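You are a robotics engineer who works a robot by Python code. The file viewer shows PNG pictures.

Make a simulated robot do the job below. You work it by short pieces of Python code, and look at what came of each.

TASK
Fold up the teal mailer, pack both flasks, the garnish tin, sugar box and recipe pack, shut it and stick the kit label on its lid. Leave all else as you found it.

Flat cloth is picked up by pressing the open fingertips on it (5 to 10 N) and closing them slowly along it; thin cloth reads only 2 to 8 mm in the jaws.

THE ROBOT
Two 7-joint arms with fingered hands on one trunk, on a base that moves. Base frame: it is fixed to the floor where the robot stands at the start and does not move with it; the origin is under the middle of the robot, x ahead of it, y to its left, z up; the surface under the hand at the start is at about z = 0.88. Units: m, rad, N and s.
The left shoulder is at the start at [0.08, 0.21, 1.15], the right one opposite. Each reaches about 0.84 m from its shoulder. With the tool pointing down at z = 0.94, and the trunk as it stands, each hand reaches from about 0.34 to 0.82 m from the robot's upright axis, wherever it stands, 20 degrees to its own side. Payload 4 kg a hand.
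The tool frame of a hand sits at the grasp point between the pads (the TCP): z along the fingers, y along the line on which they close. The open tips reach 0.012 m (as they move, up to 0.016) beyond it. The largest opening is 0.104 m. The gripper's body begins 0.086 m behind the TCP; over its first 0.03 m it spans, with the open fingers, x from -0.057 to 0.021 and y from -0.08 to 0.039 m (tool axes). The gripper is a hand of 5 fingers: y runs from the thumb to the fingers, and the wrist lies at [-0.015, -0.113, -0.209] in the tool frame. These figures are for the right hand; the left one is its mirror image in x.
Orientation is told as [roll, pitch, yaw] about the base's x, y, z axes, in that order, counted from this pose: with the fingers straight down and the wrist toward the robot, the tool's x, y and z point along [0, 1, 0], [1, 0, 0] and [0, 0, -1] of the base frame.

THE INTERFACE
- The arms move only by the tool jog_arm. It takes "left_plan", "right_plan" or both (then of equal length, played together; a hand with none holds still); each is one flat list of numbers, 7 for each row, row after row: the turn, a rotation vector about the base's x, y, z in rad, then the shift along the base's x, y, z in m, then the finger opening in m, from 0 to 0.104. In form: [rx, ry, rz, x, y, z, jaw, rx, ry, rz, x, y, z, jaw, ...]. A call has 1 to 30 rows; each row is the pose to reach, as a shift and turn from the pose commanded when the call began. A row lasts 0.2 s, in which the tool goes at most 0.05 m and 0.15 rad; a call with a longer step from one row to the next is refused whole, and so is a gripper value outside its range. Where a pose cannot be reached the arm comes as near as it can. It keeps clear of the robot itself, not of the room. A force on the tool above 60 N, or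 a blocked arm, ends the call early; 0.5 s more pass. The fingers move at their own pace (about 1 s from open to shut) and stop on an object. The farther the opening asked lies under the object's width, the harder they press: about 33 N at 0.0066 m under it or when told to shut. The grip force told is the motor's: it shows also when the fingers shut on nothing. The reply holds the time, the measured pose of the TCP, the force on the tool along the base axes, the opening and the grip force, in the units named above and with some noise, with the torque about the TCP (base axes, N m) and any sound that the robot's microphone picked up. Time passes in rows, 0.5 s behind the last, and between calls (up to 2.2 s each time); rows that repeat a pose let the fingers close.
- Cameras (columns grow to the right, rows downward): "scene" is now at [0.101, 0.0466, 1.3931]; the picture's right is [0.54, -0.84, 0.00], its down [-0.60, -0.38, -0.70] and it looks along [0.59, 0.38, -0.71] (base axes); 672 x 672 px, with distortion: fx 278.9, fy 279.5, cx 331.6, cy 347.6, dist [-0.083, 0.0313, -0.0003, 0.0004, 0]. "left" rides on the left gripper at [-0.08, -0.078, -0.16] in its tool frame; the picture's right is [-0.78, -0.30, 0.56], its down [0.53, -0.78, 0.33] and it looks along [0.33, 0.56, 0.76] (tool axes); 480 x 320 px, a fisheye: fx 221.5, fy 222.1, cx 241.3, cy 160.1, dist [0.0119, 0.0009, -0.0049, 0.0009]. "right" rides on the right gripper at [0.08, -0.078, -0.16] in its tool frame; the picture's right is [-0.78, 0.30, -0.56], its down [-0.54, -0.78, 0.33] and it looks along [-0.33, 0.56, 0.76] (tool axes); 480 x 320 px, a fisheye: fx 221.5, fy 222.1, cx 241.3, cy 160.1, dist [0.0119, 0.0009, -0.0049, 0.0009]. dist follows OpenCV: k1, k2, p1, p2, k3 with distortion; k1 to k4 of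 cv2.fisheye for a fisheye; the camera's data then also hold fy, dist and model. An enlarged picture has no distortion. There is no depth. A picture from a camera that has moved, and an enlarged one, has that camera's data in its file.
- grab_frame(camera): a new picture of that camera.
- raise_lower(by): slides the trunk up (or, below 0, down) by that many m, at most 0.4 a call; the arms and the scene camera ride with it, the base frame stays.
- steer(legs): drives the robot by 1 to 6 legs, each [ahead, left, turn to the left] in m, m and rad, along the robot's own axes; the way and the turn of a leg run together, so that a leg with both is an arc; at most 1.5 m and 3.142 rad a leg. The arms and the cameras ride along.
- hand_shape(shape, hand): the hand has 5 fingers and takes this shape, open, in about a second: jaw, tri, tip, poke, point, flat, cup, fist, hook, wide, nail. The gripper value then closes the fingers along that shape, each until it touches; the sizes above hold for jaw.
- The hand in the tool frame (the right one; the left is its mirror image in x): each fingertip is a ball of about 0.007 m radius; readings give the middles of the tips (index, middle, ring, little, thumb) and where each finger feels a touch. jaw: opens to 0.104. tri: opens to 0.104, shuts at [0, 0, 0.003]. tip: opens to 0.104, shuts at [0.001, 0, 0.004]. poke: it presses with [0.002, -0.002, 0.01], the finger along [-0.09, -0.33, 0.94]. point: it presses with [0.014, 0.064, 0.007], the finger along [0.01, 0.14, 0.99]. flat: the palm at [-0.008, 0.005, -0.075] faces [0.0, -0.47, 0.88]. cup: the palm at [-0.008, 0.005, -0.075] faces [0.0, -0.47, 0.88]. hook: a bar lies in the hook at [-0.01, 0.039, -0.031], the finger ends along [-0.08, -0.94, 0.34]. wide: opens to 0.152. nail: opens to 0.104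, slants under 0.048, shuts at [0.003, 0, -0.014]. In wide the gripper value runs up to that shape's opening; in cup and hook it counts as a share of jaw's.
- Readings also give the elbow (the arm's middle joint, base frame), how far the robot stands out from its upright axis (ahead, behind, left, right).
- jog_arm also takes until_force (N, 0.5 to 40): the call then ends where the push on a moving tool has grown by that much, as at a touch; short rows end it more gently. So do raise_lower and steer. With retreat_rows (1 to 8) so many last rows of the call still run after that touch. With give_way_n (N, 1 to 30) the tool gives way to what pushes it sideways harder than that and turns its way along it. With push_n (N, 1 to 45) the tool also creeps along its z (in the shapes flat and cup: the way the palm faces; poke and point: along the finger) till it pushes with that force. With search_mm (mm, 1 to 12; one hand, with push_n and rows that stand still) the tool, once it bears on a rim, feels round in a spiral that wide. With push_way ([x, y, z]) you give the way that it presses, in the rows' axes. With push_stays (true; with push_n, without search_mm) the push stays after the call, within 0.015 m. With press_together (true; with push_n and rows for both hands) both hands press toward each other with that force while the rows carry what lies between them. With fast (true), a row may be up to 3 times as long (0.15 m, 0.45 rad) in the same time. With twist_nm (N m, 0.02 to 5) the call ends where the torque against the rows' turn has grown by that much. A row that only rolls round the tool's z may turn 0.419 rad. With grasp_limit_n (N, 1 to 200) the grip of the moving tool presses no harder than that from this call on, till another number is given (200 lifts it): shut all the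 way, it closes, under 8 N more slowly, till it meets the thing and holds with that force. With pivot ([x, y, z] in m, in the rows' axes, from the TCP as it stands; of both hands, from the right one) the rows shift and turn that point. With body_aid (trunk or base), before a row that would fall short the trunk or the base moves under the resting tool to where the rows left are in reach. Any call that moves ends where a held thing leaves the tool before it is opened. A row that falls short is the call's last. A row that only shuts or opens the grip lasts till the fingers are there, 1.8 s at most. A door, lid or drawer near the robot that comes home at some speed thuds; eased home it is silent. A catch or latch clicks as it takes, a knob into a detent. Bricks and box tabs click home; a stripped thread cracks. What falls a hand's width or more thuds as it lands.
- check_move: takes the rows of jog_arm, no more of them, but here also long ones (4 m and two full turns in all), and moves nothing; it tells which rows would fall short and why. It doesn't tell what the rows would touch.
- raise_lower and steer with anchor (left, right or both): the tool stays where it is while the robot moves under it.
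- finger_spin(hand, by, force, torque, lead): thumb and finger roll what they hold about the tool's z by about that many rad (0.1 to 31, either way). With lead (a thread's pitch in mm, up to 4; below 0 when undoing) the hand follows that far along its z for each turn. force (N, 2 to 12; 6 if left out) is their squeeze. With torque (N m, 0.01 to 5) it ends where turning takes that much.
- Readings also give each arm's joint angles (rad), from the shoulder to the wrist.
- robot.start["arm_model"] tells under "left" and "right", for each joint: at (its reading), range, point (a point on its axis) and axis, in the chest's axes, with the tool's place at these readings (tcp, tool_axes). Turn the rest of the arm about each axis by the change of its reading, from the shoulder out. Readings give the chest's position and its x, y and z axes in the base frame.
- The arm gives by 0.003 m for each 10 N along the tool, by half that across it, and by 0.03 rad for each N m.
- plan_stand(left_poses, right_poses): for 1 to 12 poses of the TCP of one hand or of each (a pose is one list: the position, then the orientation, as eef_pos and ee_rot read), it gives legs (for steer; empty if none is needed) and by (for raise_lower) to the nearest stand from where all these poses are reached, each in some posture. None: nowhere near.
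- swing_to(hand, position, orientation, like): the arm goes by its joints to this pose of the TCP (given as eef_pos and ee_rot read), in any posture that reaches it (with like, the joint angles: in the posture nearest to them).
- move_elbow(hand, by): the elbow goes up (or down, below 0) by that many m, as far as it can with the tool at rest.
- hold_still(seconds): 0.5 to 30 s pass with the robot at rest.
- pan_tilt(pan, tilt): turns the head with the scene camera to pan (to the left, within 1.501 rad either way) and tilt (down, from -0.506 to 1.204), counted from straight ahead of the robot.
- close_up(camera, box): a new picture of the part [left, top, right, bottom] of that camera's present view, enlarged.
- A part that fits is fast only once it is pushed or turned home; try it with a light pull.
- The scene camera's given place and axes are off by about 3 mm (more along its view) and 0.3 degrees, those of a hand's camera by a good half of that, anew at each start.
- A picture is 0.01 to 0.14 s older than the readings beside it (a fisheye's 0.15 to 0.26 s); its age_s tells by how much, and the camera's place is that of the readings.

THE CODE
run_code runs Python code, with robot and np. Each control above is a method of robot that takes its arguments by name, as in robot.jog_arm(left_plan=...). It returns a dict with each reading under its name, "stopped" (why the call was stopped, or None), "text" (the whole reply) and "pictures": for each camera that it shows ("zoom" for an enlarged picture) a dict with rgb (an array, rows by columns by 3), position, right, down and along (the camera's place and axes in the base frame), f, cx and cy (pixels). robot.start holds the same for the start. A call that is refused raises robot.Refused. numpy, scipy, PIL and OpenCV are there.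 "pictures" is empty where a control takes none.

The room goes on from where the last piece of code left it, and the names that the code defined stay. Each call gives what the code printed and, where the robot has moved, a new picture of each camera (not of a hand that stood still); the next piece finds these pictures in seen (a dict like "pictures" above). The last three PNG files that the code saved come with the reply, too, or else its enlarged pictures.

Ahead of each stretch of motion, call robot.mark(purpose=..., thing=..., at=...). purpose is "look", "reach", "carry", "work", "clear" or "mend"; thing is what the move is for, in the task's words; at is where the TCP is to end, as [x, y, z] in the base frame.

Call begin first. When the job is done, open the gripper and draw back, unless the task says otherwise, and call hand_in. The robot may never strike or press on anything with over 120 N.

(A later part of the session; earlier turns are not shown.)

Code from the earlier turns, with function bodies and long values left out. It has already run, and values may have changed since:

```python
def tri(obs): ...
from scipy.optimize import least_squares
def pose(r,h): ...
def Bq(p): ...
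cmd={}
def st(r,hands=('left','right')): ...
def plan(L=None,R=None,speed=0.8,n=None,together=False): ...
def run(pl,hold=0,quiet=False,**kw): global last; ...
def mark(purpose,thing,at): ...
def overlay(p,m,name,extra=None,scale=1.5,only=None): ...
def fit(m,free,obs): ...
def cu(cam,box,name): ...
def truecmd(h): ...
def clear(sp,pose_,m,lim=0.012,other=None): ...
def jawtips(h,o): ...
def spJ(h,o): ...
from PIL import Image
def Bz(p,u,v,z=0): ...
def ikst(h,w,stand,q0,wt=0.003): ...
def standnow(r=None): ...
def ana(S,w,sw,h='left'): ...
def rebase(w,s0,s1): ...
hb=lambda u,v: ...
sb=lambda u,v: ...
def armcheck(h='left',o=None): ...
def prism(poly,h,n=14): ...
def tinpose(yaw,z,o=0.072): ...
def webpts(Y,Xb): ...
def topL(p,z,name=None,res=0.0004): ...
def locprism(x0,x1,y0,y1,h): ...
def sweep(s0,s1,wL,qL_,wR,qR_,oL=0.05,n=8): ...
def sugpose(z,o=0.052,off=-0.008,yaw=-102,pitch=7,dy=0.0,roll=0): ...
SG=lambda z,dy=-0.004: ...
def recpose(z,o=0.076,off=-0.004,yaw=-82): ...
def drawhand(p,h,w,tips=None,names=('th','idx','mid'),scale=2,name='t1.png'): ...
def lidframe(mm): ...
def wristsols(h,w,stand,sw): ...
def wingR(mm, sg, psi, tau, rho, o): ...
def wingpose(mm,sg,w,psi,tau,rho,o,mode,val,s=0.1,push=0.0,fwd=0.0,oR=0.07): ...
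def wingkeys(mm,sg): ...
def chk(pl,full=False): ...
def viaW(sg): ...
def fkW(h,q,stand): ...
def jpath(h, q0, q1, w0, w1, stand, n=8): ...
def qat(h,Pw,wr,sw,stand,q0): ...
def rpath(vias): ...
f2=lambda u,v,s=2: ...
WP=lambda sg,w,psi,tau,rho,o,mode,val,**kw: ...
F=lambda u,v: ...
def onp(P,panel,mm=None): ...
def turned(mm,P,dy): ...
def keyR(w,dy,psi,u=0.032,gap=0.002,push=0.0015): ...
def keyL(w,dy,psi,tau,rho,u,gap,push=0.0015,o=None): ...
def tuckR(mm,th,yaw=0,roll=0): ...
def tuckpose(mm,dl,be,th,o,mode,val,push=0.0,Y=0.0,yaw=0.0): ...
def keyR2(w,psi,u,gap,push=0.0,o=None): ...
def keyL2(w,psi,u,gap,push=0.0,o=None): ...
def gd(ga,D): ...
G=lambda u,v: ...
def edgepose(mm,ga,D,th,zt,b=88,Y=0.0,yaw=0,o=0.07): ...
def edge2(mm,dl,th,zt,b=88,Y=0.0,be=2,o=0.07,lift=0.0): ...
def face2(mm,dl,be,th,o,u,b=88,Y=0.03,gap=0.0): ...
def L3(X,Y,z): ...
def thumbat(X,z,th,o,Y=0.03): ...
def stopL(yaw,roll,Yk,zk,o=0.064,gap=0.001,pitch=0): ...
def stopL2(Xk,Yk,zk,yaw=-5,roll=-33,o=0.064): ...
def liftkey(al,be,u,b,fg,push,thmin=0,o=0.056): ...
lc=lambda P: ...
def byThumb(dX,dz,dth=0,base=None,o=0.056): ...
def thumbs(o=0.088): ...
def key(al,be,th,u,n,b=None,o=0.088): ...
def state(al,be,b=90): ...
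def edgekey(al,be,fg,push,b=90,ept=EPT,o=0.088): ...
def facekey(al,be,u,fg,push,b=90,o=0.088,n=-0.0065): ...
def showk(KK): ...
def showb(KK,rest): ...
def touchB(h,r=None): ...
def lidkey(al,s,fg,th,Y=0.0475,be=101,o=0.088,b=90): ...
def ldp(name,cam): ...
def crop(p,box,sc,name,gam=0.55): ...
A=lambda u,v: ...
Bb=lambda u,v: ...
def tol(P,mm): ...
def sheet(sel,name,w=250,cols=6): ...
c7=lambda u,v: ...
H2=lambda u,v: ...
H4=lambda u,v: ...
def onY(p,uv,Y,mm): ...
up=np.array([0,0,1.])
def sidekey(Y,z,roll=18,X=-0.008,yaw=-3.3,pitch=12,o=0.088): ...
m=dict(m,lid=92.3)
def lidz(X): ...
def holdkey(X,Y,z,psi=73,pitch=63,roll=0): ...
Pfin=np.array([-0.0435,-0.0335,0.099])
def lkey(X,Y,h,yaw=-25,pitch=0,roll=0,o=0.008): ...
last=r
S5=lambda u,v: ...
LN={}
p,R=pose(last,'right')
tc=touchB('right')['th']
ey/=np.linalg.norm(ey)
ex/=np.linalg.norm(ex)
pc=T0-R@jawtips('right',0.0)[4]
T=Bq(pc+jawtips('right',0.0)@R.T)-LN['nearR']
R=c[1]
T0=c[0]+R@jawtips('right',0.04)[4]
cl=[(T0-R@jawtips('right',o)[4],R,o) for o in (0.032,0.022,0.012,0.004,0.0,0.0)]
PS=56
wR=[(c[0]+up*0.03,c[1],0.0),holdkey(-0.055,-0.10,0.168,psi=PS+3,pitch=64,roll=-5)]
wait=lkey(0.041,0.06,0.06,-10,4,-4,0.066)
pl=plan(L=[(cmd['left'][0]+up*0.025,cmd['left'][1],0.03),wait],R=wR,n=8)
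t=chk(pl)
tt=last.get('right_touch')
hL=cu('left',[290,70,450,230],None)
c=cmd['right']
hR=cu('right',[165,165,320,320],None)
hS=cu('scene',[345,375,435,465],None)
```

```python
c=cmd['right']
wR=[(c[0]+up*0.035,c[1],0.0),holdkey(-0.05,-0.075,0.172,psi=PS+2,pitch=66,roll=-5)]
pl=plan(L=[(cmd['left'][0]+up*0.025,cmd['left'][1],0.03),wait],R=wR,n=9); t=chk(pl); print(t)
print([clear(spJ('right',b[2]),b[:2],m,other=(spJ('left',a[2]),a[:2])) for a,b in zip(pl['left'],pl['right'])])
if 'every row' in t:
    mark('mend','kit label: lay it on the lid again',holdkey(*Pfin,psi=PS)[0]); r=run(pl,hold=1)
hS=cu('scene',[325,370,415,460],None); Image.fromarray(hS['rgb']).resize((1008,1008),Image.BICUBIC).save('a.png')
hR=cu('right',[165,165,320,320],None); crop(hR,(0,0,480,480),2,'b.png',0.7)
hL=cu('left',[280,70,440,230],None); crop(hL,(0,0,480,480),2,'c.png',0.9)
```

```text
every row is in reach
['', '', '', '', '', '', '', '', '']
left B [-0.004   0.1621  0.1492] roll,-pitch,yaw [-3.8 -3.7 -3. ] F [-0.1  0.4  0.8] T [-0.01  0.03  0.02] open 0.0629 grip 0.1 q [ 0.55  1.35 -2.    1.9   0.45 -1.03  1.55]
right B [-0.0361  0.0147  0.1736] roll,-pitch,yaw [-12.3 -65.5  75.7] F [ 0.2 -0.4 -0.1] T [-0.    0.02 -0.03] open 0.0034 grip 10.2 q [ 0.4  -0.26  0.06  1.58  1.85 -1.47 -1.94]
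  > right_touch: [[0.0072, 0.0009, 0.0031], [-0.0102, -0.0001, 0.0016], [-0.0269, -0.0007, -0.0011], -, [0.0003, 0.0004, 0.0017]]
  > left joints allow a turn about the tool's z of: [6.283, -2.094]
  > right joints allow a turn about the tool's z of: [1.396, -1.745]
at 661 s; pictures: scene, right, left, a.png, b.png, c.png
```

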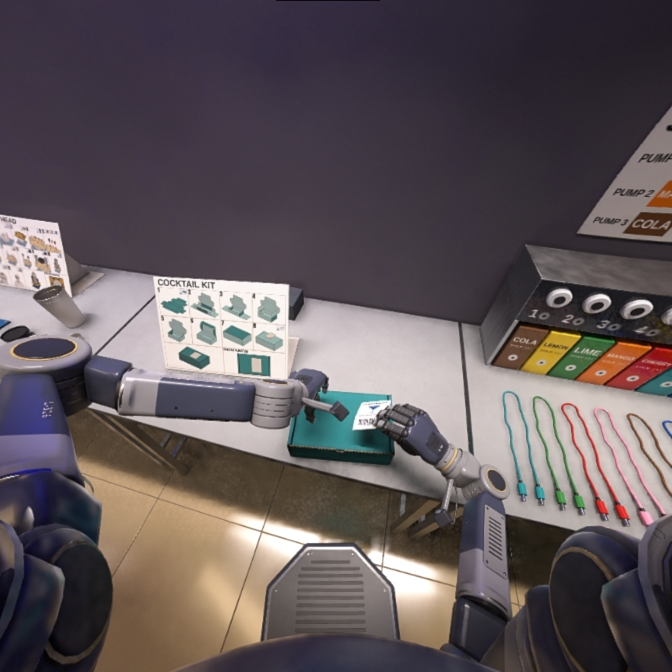

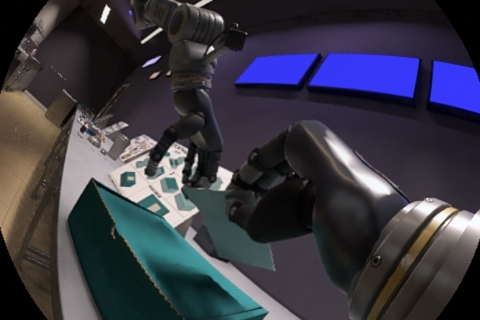

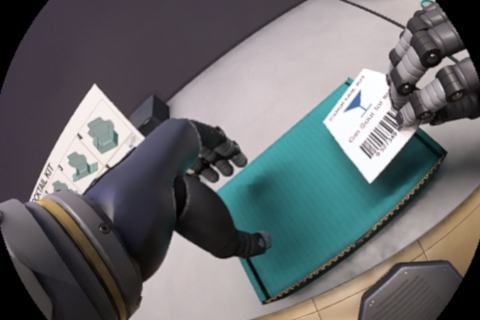

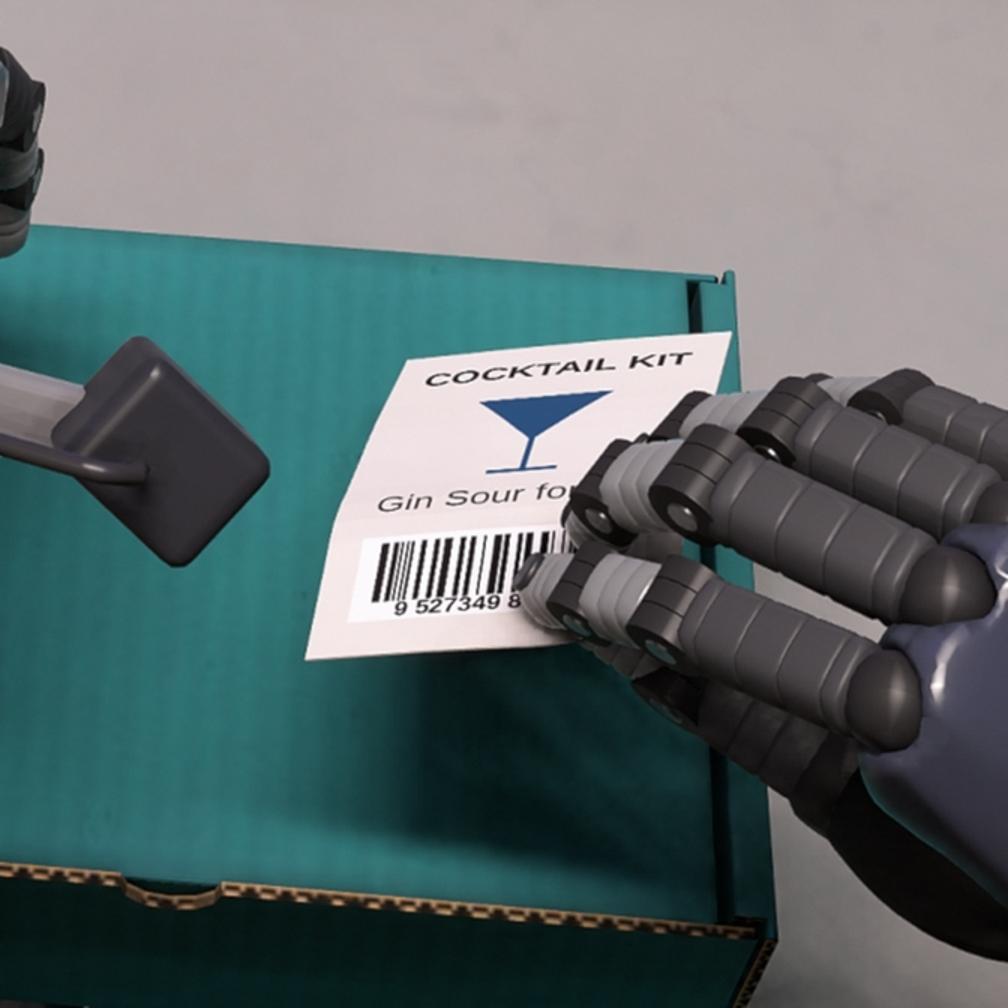

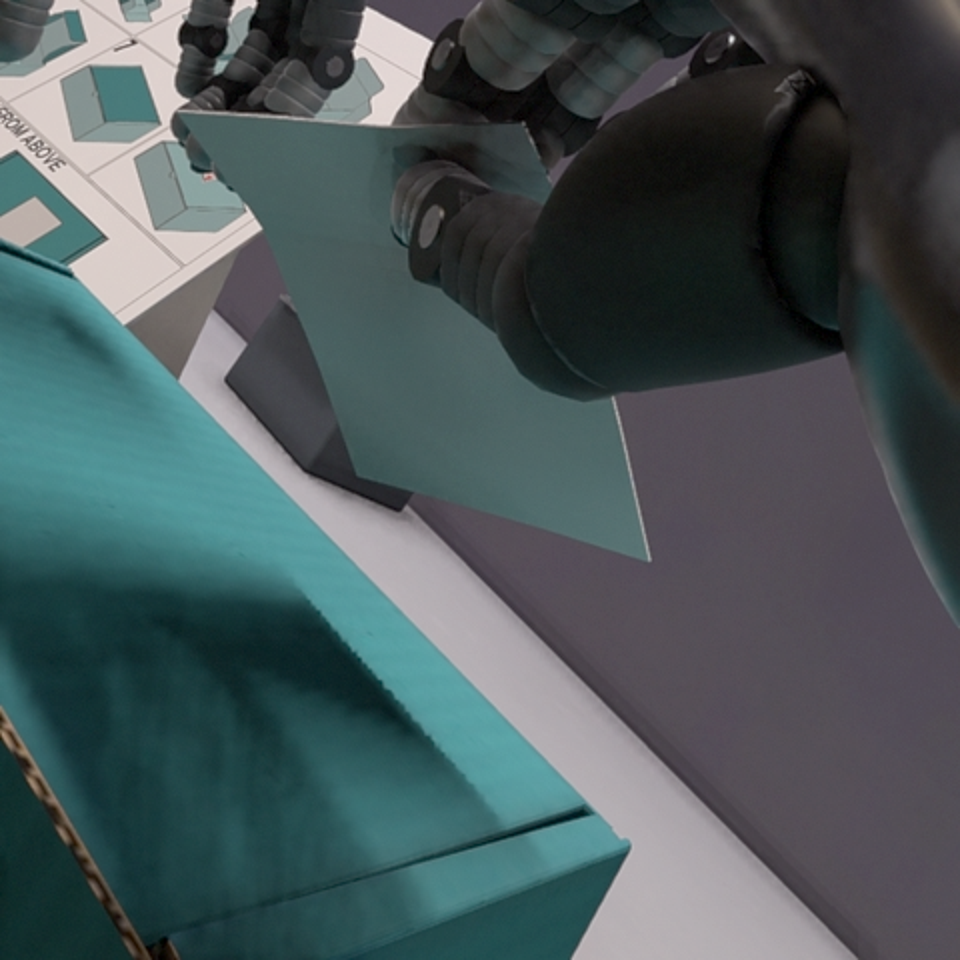

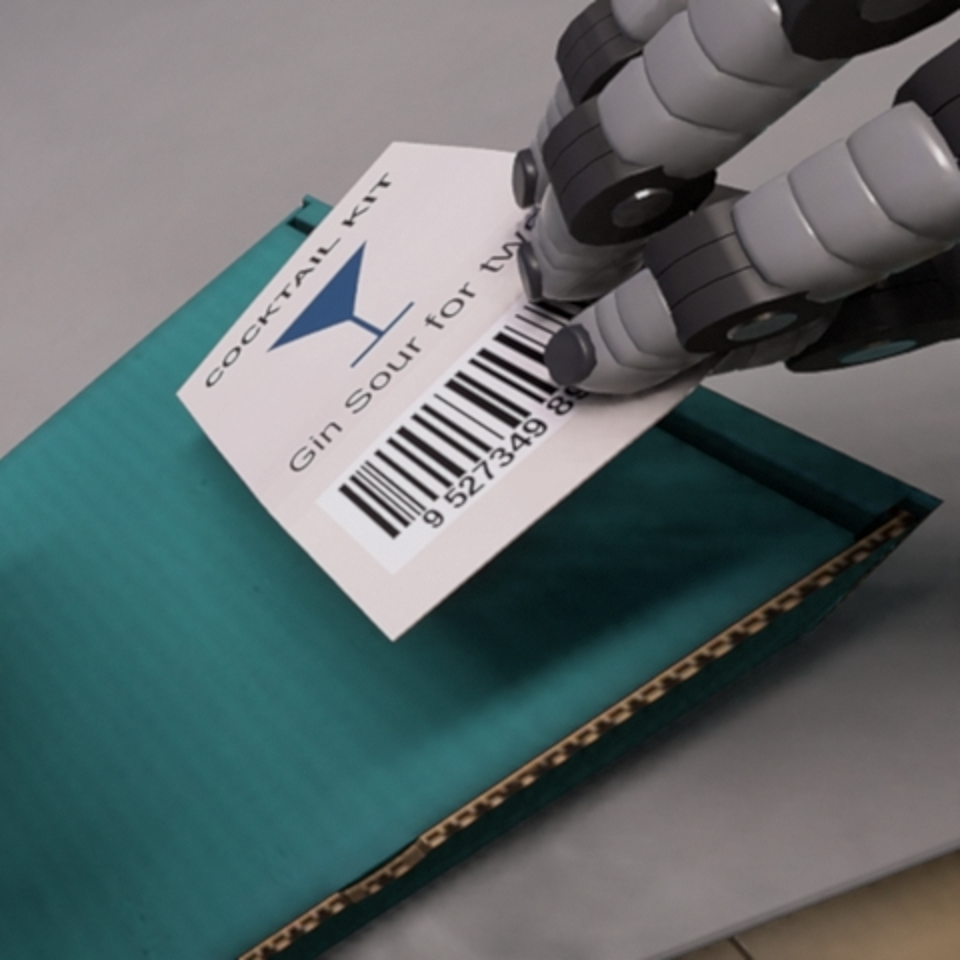

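```python
p,R=pose(last,'right'); LT={}; ct=np.array([0,0.0003,0.0018])
for k,v in {'nearL':[(hS,*S5(305,660)),(hR,*H2(180,111)),(hL,*H2(394,640))],'farL':[(hS,*S5(408,360)),(hR,*H2(358,475)),(hL,*H2(177,394))],'farR':[(hS,*S5(731,332)),(hR,*H2(650,561)),(hL,*H2(394,141))]}.items():
    X,e=tri(v); LT[k]=R.T@(X-p); print(k,tol(Bq(X),m),e,'tool',LT[k].round(4),'dist',np.linalg.norm(LT[k]-ct).round(4))
# contact place on the label from the three distances, and the label's turn in the hand
cor={'nearL':(0,0.076),'farL':(0.114,0.076),'farR':(0.114,0)}
s=least_squares(lambda x:[np.hypot(cor[k][0]-x[0],cor[k][1]-x[1])-np.linalg.norm(LT[k]-ct)*1.008 for k in cor],[0.012,0.02]); cl_=s.x; print(cl_,s.fun)
for k in cor:
    v=LT[k]-ct; az=np.degrees(np.arctan2(v[0],v[2])); d=np.array(cor[k])-cl_; print(k,'heading needed',np.degrees(np.arctan2(d[1],d[0]))-az)
obs=[(hS,'f',1,np.array(S5(757,932))),(hS,'b',2,np.array(S5(716,277))),(hL,'f',1,H2(912,517)),(hL,'b',2,H2(300,205))]
m2=fit(m,['x','y'],obs)
```

```text
nearL [-0.0594 -0.0231  0.1563] [0.0013 0.0001 0.0014] tool [0.0394 0.0035 0.0421] dist 0.0565
farL [ 0.0404 -0.0451  0.1081] [0.0014 0.0002 0.0015] tool [-0.0522 -0.034   0.0966] dist 0.1135
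farR [ 0.0382 -0.1157  0.1364] [0.0019 0.0005 0.002 ] tool [-0.0903 -0.0359  0.0308] dist 0.1015
[0.0138 0.0208] [ 0. -0.  0.]
nearL heading needed 59.67768997268115
farL heading needed 57.7011905968442
farR heading needed 60.4912008757199
{'x': 0.0063, 'y': 0.0989} res [ 0.2 -3.3  4.5  2.6 -3.3  4.2  4.4  3.2]
at 661 s; pictures: none, as the robot has not moved
```

```python
m=dict(m,x=0.005,y=0.098); TGT=np.array([L3(X,Y,lidz(X)) for X,Y in [(0.057,0.018),(0.057,-0.058),(-0.057,-0.058),(-0.057,0.018)]])
PS,RO,PI=59.3,-6,65
w=holdkey(0,0,0.15,psi=PS,roll=RO,pitch=PI); dF=tol(Bq(w[0]+w[1]@LT['farL']),m)-[0,0,0.15]
FLt=np.array([0.057,0.018,lidz(0.057)]); P1=FLt-dF; Pfin=np.array([-0.0435,-0.035,0.0985]); print(dF,P1,np.linalg.norm(Pfin-FLt),np.linalg.norm(dF))
Pm=P1*0.45+Pfin*0.55; Pm=FLt+(Pm-FLt)/np.linalg.norm(Pm-FLt)*(np.linalg.norm(dF)*0.45+np.linalg.norm(Pfin-FLt)*0.55)
arc=[holdkey(*(P1+[0,-0.008,0.02]),psi=PS,roll=RO,pitch=PI),holdkey(*(P1+[0,0,0.004]),psi=PS,roll=RO,pitch=PI),holdkey(*Pm,psi=PS,roll=RO,pitch=PI),holdkey(*Pfin,psi=PS,roll=RO,pitch=PI-2)]
pl=plan(R=arc,n=14)
for b in pl['right']: print(tol(Bq(b[0]+b[1]@ct),m),'farL',tol(Bq(b[0]+b[1]@LT['farL']),m),clear(spJ('right',b[2]),b[:2],m,other=(spJ('left',0.066),cmd['left'])))
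print(chk(pl))
for yaw in (0,-6):
    wl=lkey(0.041,0.006,0,yaw,o=0.066); T=Bq(wl[0]+jawtips('left',0.066)@wl[1].T)
    print(yaw,[tol(t,m) for t in T[[0,1,4]]],ikst('left',wl,standnow(),np.array(last['left_joint angles']))[1].round(2),clear(spJ('left',0.066),wl[:2],m,other=(spJ('right',0.02),arc[-1][:2])))
```

```text
[ 0.0875  0.0311 -0.0653] [-0.0305 -0.0131  0.1463] 0.11495139104856453 0.1135233456166616
[-0.0497 -0.0706  0.1736] farL [ 0.038  -0.0397  0.1086] 
[-0.0453 -0.0614  0.1734] farL [ 0.0424 -0.0305  0.1083] 
[-0.0402 -0.0499  0.1726] farL [ 0.0474 -0.0189  0.1075] 
[-0.036  -0.0392  0.1713] farL [ 0.0516 -0.0082  0.1061] 
[-0.0329 -0.0302  0.1695] farL [0.0546 0.0009 0.1043] 
[-0.0309 -0.0228  0.1671] farL [0.0566 0.0083 0.1019] 
[-0.03   -0.0165  0.1606] farL [0.0575 0.0147 0.0953] 
[-0.0307 -0.0131  0.149 ] farL [0.0568 0.0181 0.0837] 
[-0.0336 -0.0161  0.1392] farL [0.0539 0.0151 0.074 ] 
[-0.0377 -0.0219  0.1295] farL [0.0498 0.0092 0.0643] 
[-0.0407 -0.0271  0.1195] farL [0.0467 0.0039 0.0541] 
[-0.0424 -0.0309  0.1098] farL [ 0.0445 -0.0009  0.0433] 
[-0.0432 -0.0335  0.1027] farL [ 0.0434 -0.0043  0.0354] f:thenar 11 lid:thT 8
[-0.0435 -0.035   0.0985] farL [ 0.0429 -0.0062  0.0308] f:thenar 7 lid:thT 4
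every row is in reach
0 [array([ 0.041 , -0.0025,  0.0886]), array([0.041 , 0.0145, 0.088 ]), array([-0.04  ,  0.0035,  0.0896])] [ 0.2   1.19 -1.95  1.61  0.46 -1.24  1.7 ] lid:midT -2 HANDS:th-idxT 12
-6 [array([ 0.0401, -0.0025,  0.0886]), array([0.0419, 0.0145, 0.088 ]), array([-0.0398,  0.012 ,  0.0896])] [ 0.25  1.21 -1.98  1.64  0.46 -1.15  1.62] lid:midT -2 HANDS:th-idxT 20
at 661 s; pictures: scene
```

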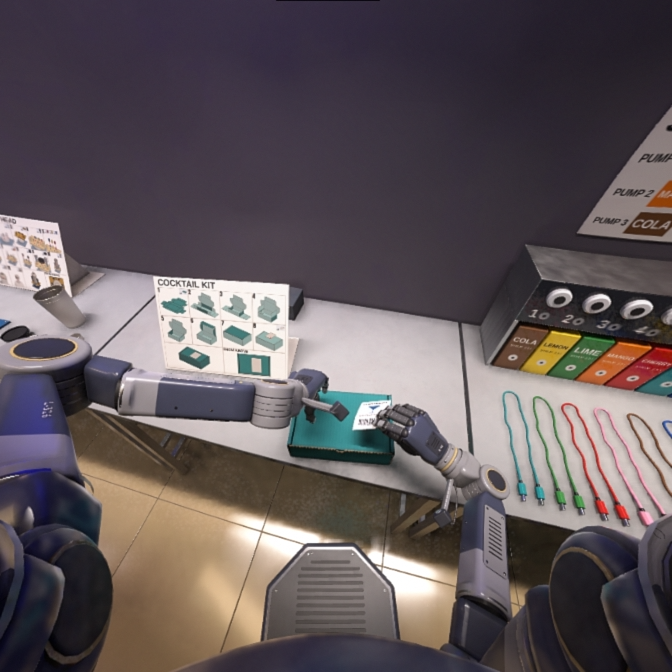

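```python
arc[-1]=holdkey(*(Pfin+[0,0.0015,0]),psi=PS,roll=RO,pitch=PI-2)
mark('mend','kit label: lay it on the lid again',arc[-1][0])
r=run(plan(R=arc,n=16))
hS=cu('scene',[320,380,400,460],None); hR=cu('right',[150,160,310,320],None); hL=cu('left',[260,90,420,250],None)
overlay(hS,m,'a.png',extra=TGT,only=['lid']); crop(hR,(0,0,480,480),2,'b.png',0.6); overlay(hL,m,'c.png',extra=TGT,scale=2,only=['lid'])
```

```text
right B [-0.0342  0.0597  0.0979] roll,-pitch,yaw [-13.5 -62.7  78.2] F [-0.1  0.1 -0.1] T [-0.03 -0.03  0.02] open 0.0035 grip 10.0 q [ 0.35 -0.19 -0.06  1.31  1.87 -1.37 -2.2 ]
  > right_touch: [[0.0068, 0.001, 0.0033], [-0.0098, 0.0, 0.0025], [-0.027, -0.0018, -0.0011], -, [0.0003, -0.0001, 0.0026]]
  > right joints allow a turn about the tool's z of: [2.443, -1.396]
at 665 s; pictures: scene, right, a.png, b.png, c.png
```

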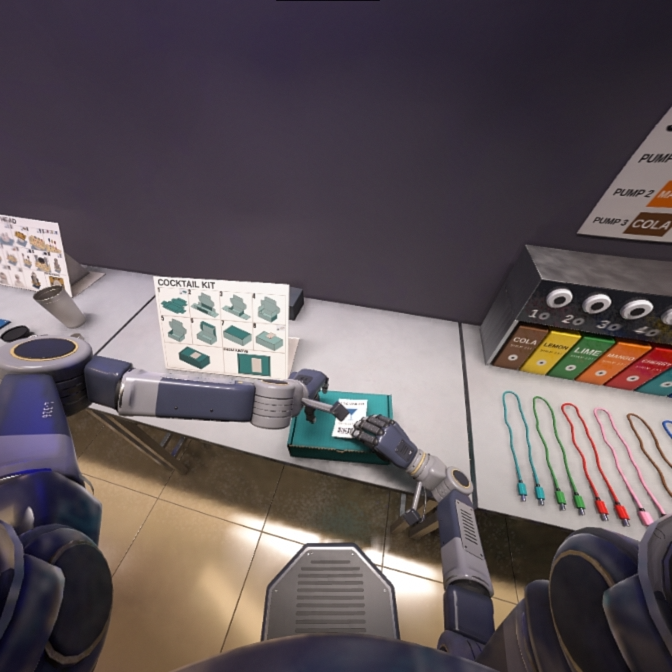

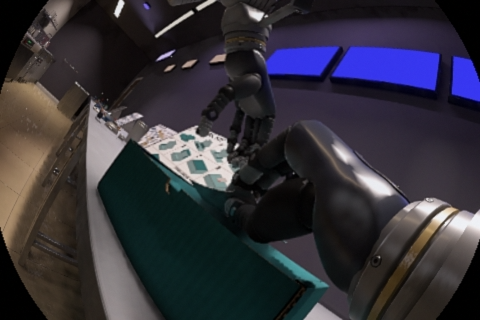

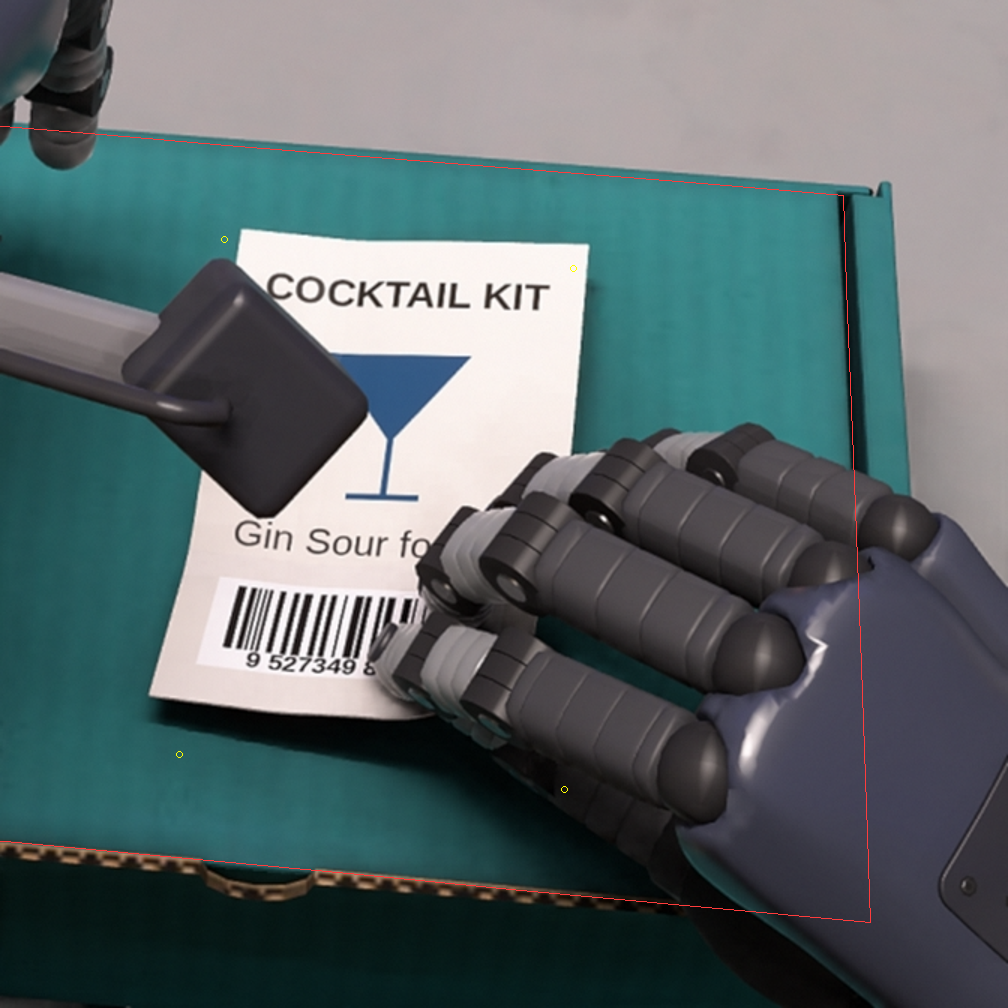

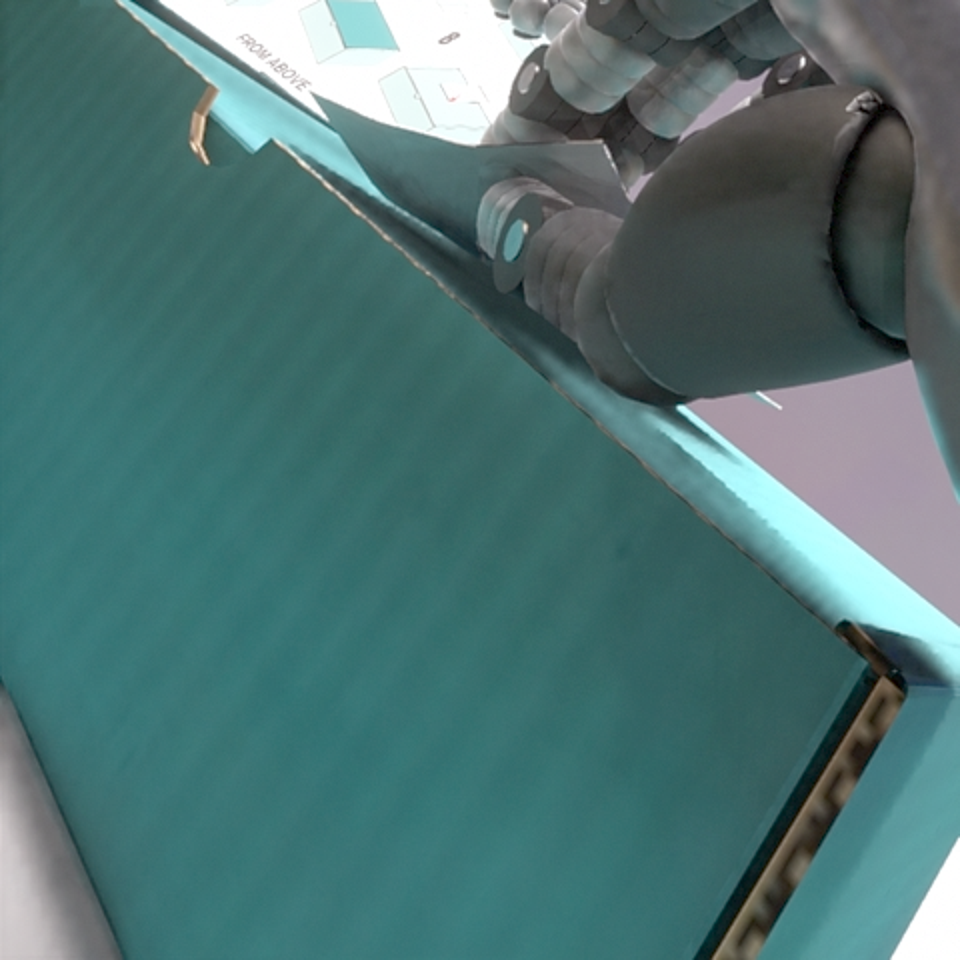

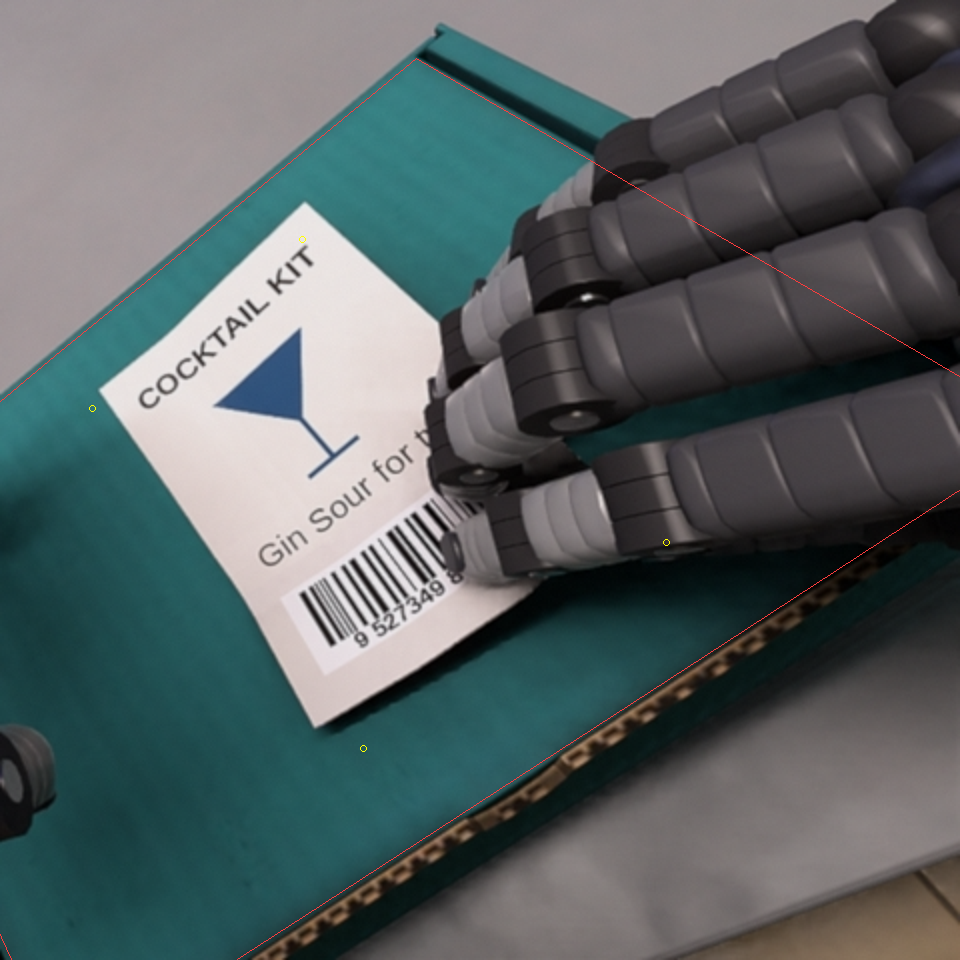

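```python
for k,v in {'nearL':[(hS,*S5(149,695)),(hL,*H2(315,728)),(hR,*H2(311,93))],'farL':[(hS,*S5(241,229)),(hL,*H2(99,390))],'farR':[(hS,*S5(589,244)),(hL,*H2(305,202)),(hR,*H2(782,408))]}.items():
    X,e=tri(v); print(k,tol(Bq(X),m),e)
print('farL on lid',tol(Bz(hS,*S5(241,229),lidz(0.057)),m),tol(Bz(hL,*H2(99,390),lidz(0.057)),m))
print('kink',tol(Bz(hS,*S5(186,560),lidz(-0.02)+0.001),m),tol(Bz(hL,*H2(250,610),lidz(-0.02)+0.001),m))
print('back edge',tol(Bz(hS,*S5(200,136),0.083),m),tol(Bz(hS,*S5(800,184),0.083),m),'front',tol(Bz(hS,*S5(50,851),0.081),m),tol(Bz(hS,*S5(600,904),0.081),m),'notch',tol(Bz(hS,*S5(258,869),0.081),m))
print('pinch',tol(touchB('right')['th'],m))
```

```text
nearL [-0.0505  0.0239  0.0867] [0.0008 0.0008 0.0001]
farL [0.0556 0.0137 0.0882] [0.0008 0.0008]
farR [ 0.0559 -0.061   0.0944] [0.001  0.0013 0.0004]
farL on lid [0.06   0.0147 0.081 ] [0.0607 0.013  0.081 ]
kink [-0.0171  0.0201  0.0784] [-0.0182  0.0186  0.0784]
back edge [0.0817 0.0255 0.083 ] [ 0.082  -0.1074  0.083 ] front [-0.0807  0.041   0.081 ] [-0.0809 -0.0646  0.081 ] notch [-0.0804  0.0008  0.081 ]
pinch [-0.0423 -0.0314  0.0966]
at 665 s; pictures: none, as the robot has not moved
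```

```python
adj=holdkey(*(Pfin+[-0.0025,-0.003,0.0]),psi=PS+3.5,roll=RO,pitch=PI-2)
YW=-3; OL=0.066
lk=lambda X,Y,h,o=OL,yaw=YW,pitch=4: lkey(X,Y,h,yaw,pitch,0,o)
pl=plan(L=[lk(0.041,0.022,0.035),lk(0.041,0.006,0.016)],R=[adj],n=6); t=chk(pl); print(t)
print([clear(spJ('left',a[2]),a[:2],m,other=(spJ('right',0.0),b[:2])) for a,b in zip(pl['left'],pl['right'])])
mark('work','kit label: press it on',lk(0.041,0.006,0)[0])
r=run(pl)
hS=cu('scene',[320,380,400,460],None); hL=cu('left',[200,110,390,300],None); hR=cu('right',[150,160,310,320],None)
overlay(hS,m,'a.png',extra=TGT,only=['lid']); overlay(hL,m,'c.png',extra=TGT,scale=2,only=['lid']); crop(hR,(0,0,480,480),2,'b.png',0.6)
```

```text
every row is in reach
['', '', '', '', 'HANDS:thT-idxT 30', 'HANDS:th-idxT 25']
left B [0.004  0.1035 0.1049] roll,-pitch,yaw [-0.2 -3.8  3.6] F [-0.4 -0.3 -0.3] T [ 0.01  0.02 -0.02] open 0.0631 grip 0.2 q [ 0.23  1.2  -1.97  1.69  0.38 -1.25  1.7 ]
right B [-0.0362  0.0532  0.0985] roll,-pitch,yaw [-13.1 -62.6  81. ] F [-0.3 -0.7 -0.5] T [ 0.02 -0.02 -0.01] open 0.0035 grip 10.3 q [ 0.35 -0.16 -0.03  1.29  1.83 -1.44 -2.15]
  > right_touch: [[0.0069, 0.0008, 0.0032], [-0.0104, -0.0001, 0.0028], [-0.0271, -0.0025, -0.0018], -, [0.0, -0.0004, 0.002]]
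  > left joints allow a turn about the tool's z of: [1.222, -2.094]
  > right joints allow a turn about the tool's z of: [1.571, -1.396]
at 666 s; pictures: scene, right, left, a.png, c.png, b.png
```

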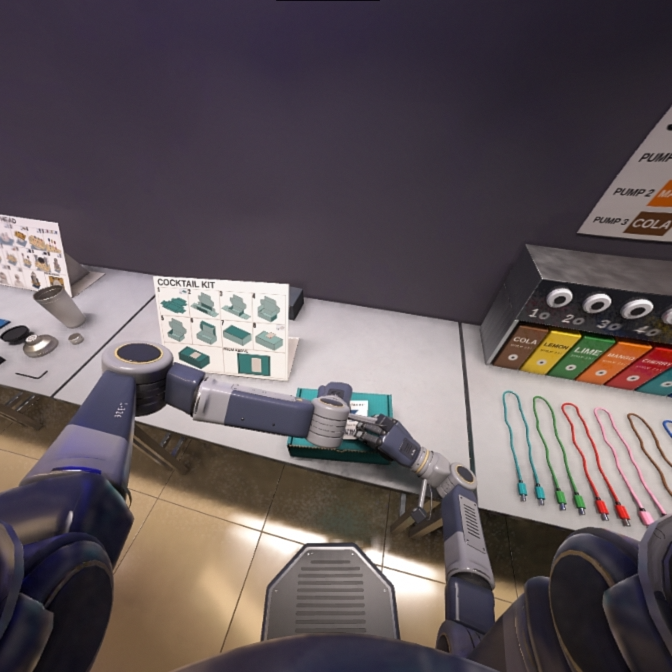

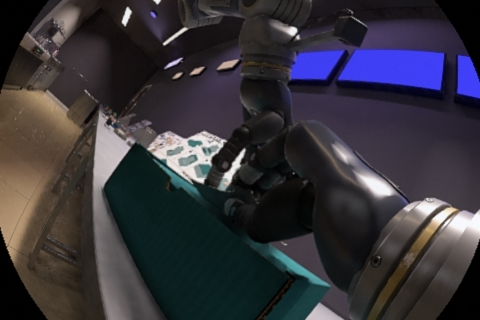

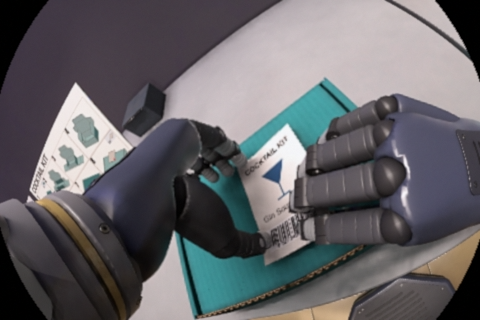

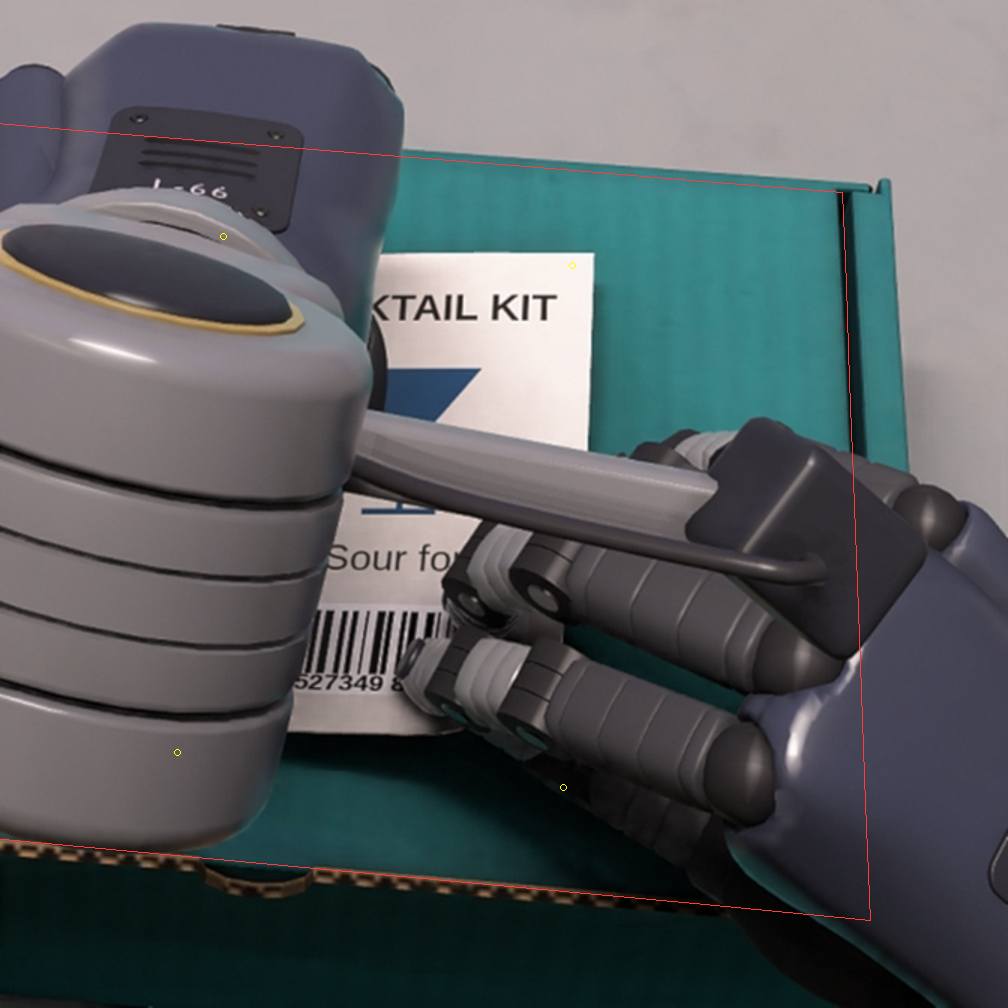

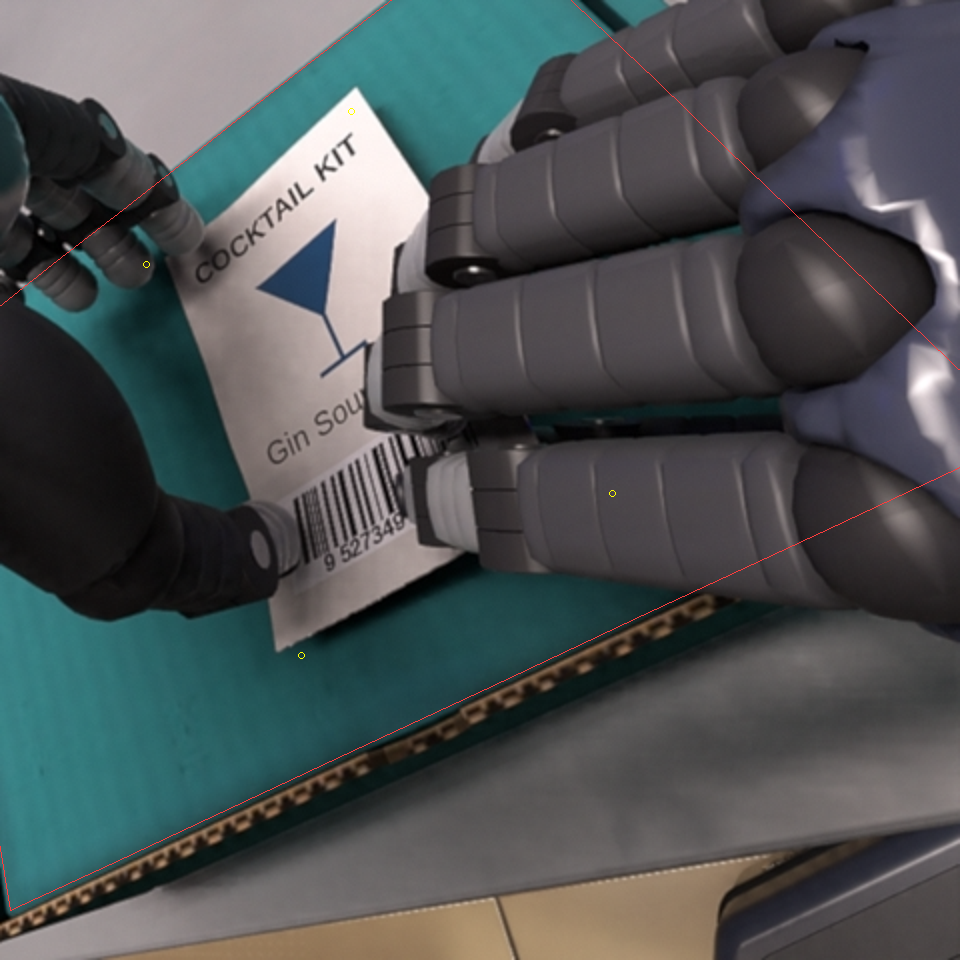

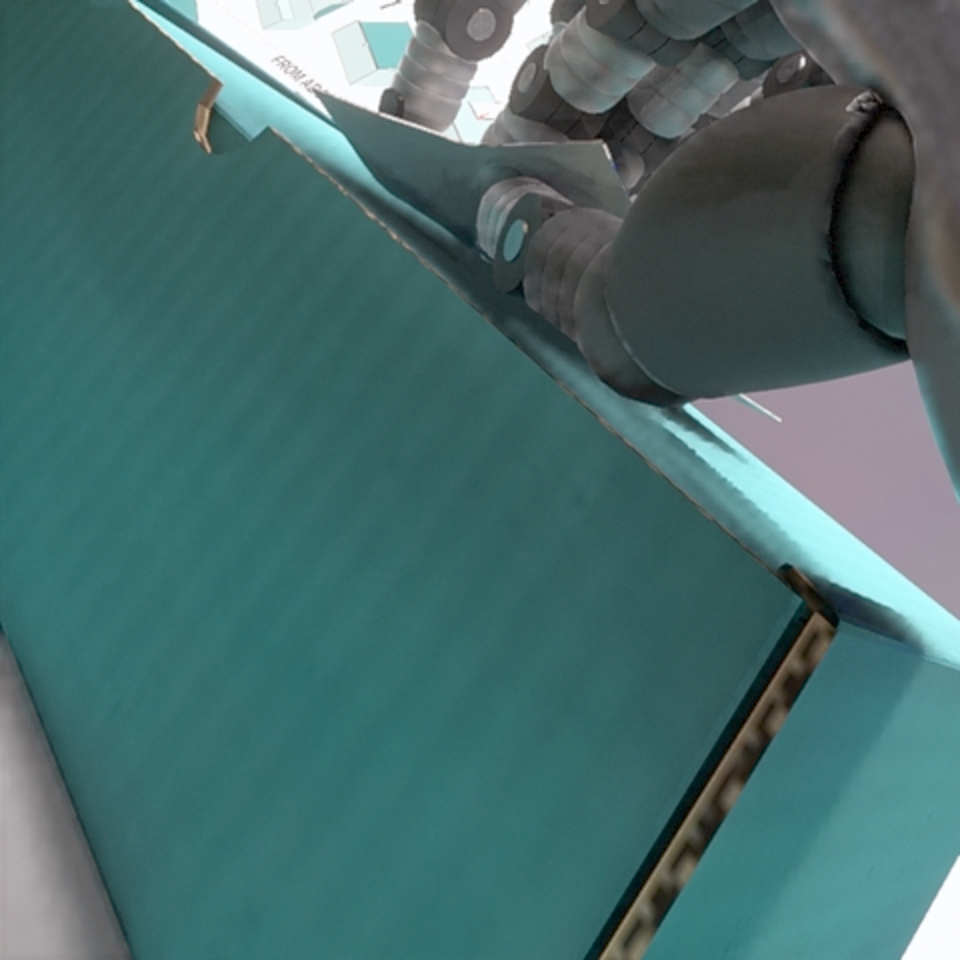

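```python
r=run({'left':[lk(0.041,Y,h) for Y,h in ((0.003,0.010),(0.002,0.005),(0.002,0.002))]},quiet=True)
c=cmd['left']
r=run({'left':[(c[0],c[1],OL)]*7},push_n=12,push_stays=True)
print({k:tol(v,m) for k,v in touchB('left').items()}); st(r,('right',))
hS=cu('scene',[320,380,400,460],None); hL=cu('left',[200,110,390,300],None); hR=cu('right',[150,160,310,320],None)
overlay(hS,m,'a.png',extra=TGT,only=['lid']); overlay(hL,m,'c.png',extra=TGT,scale=2,only=['lid']); crop(hR,(0,0,480,480),2,'b.png',0.6)
```

```text
left B [0.0073 0.0994 0.0917] roll,-pitch,yaw [-0.5 -3.2  3.7] F [ 0.2 -1.2 10.8] T [-0.06  0.47  0.08] open 0.0673 grip 0.0 q [ 0.22  1.17 -1.97  1.64  0.37 -1.22  1.7 ]
  > left_mean force: [0.55, -0.14, 10.27]
  > left_still pressing with: 12
  > left_touch: [-, -, -, -, [-0.0047, -0.0459, 0.0109]]
  > right_mean force: [-1.0, 0.87, -1.47]
  > right_touch: [[0.0052, -0.0012, 0.0041], [-0.0116, -0.0006, 0.0041], [-0.0273, -0.0001, 0.0019], -, [0.0018, -0.0022, 0.0006]]
  > left joints allow a turn about the tool's z of: [1.222, -2.094]
{'th': array([-0.043 , -0.0013,  0.0783])}
right B [-0.0363  0.0537  0.0983] roll,-pitch,yaw [-13.3 -62.6  81.4] F [-0.3  1.9 -0.9] T [ 0.03 -0.02  0.01] open 0.0032 grip 10.3 q [ 0.35 -0.16 -0.04  1.29  1.83 -1.44 -2.16]
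  > left_mean force: [0.55, -0.14, 10.27]
  > left_still pressing with: 12
  > left_touch: [-, -, -, -, [-0.0047, -0.0459, 0.0109]]
  > right_mean force: [-1.0, 0.87, -1.47]
  > right_touch: [[0.0052, -0.0012, 0.0041], [-0.0116, -0.0006, 0.0041], [-0.0273, -0.0001, 0.0019], -, [0.0018, -0.0022, 0.0006]]
  > left joints allow a turn about the tool's z of: [1.222, -2.094]
at 669 s; pictures: scene, left, a.png, c.png, b.png
```

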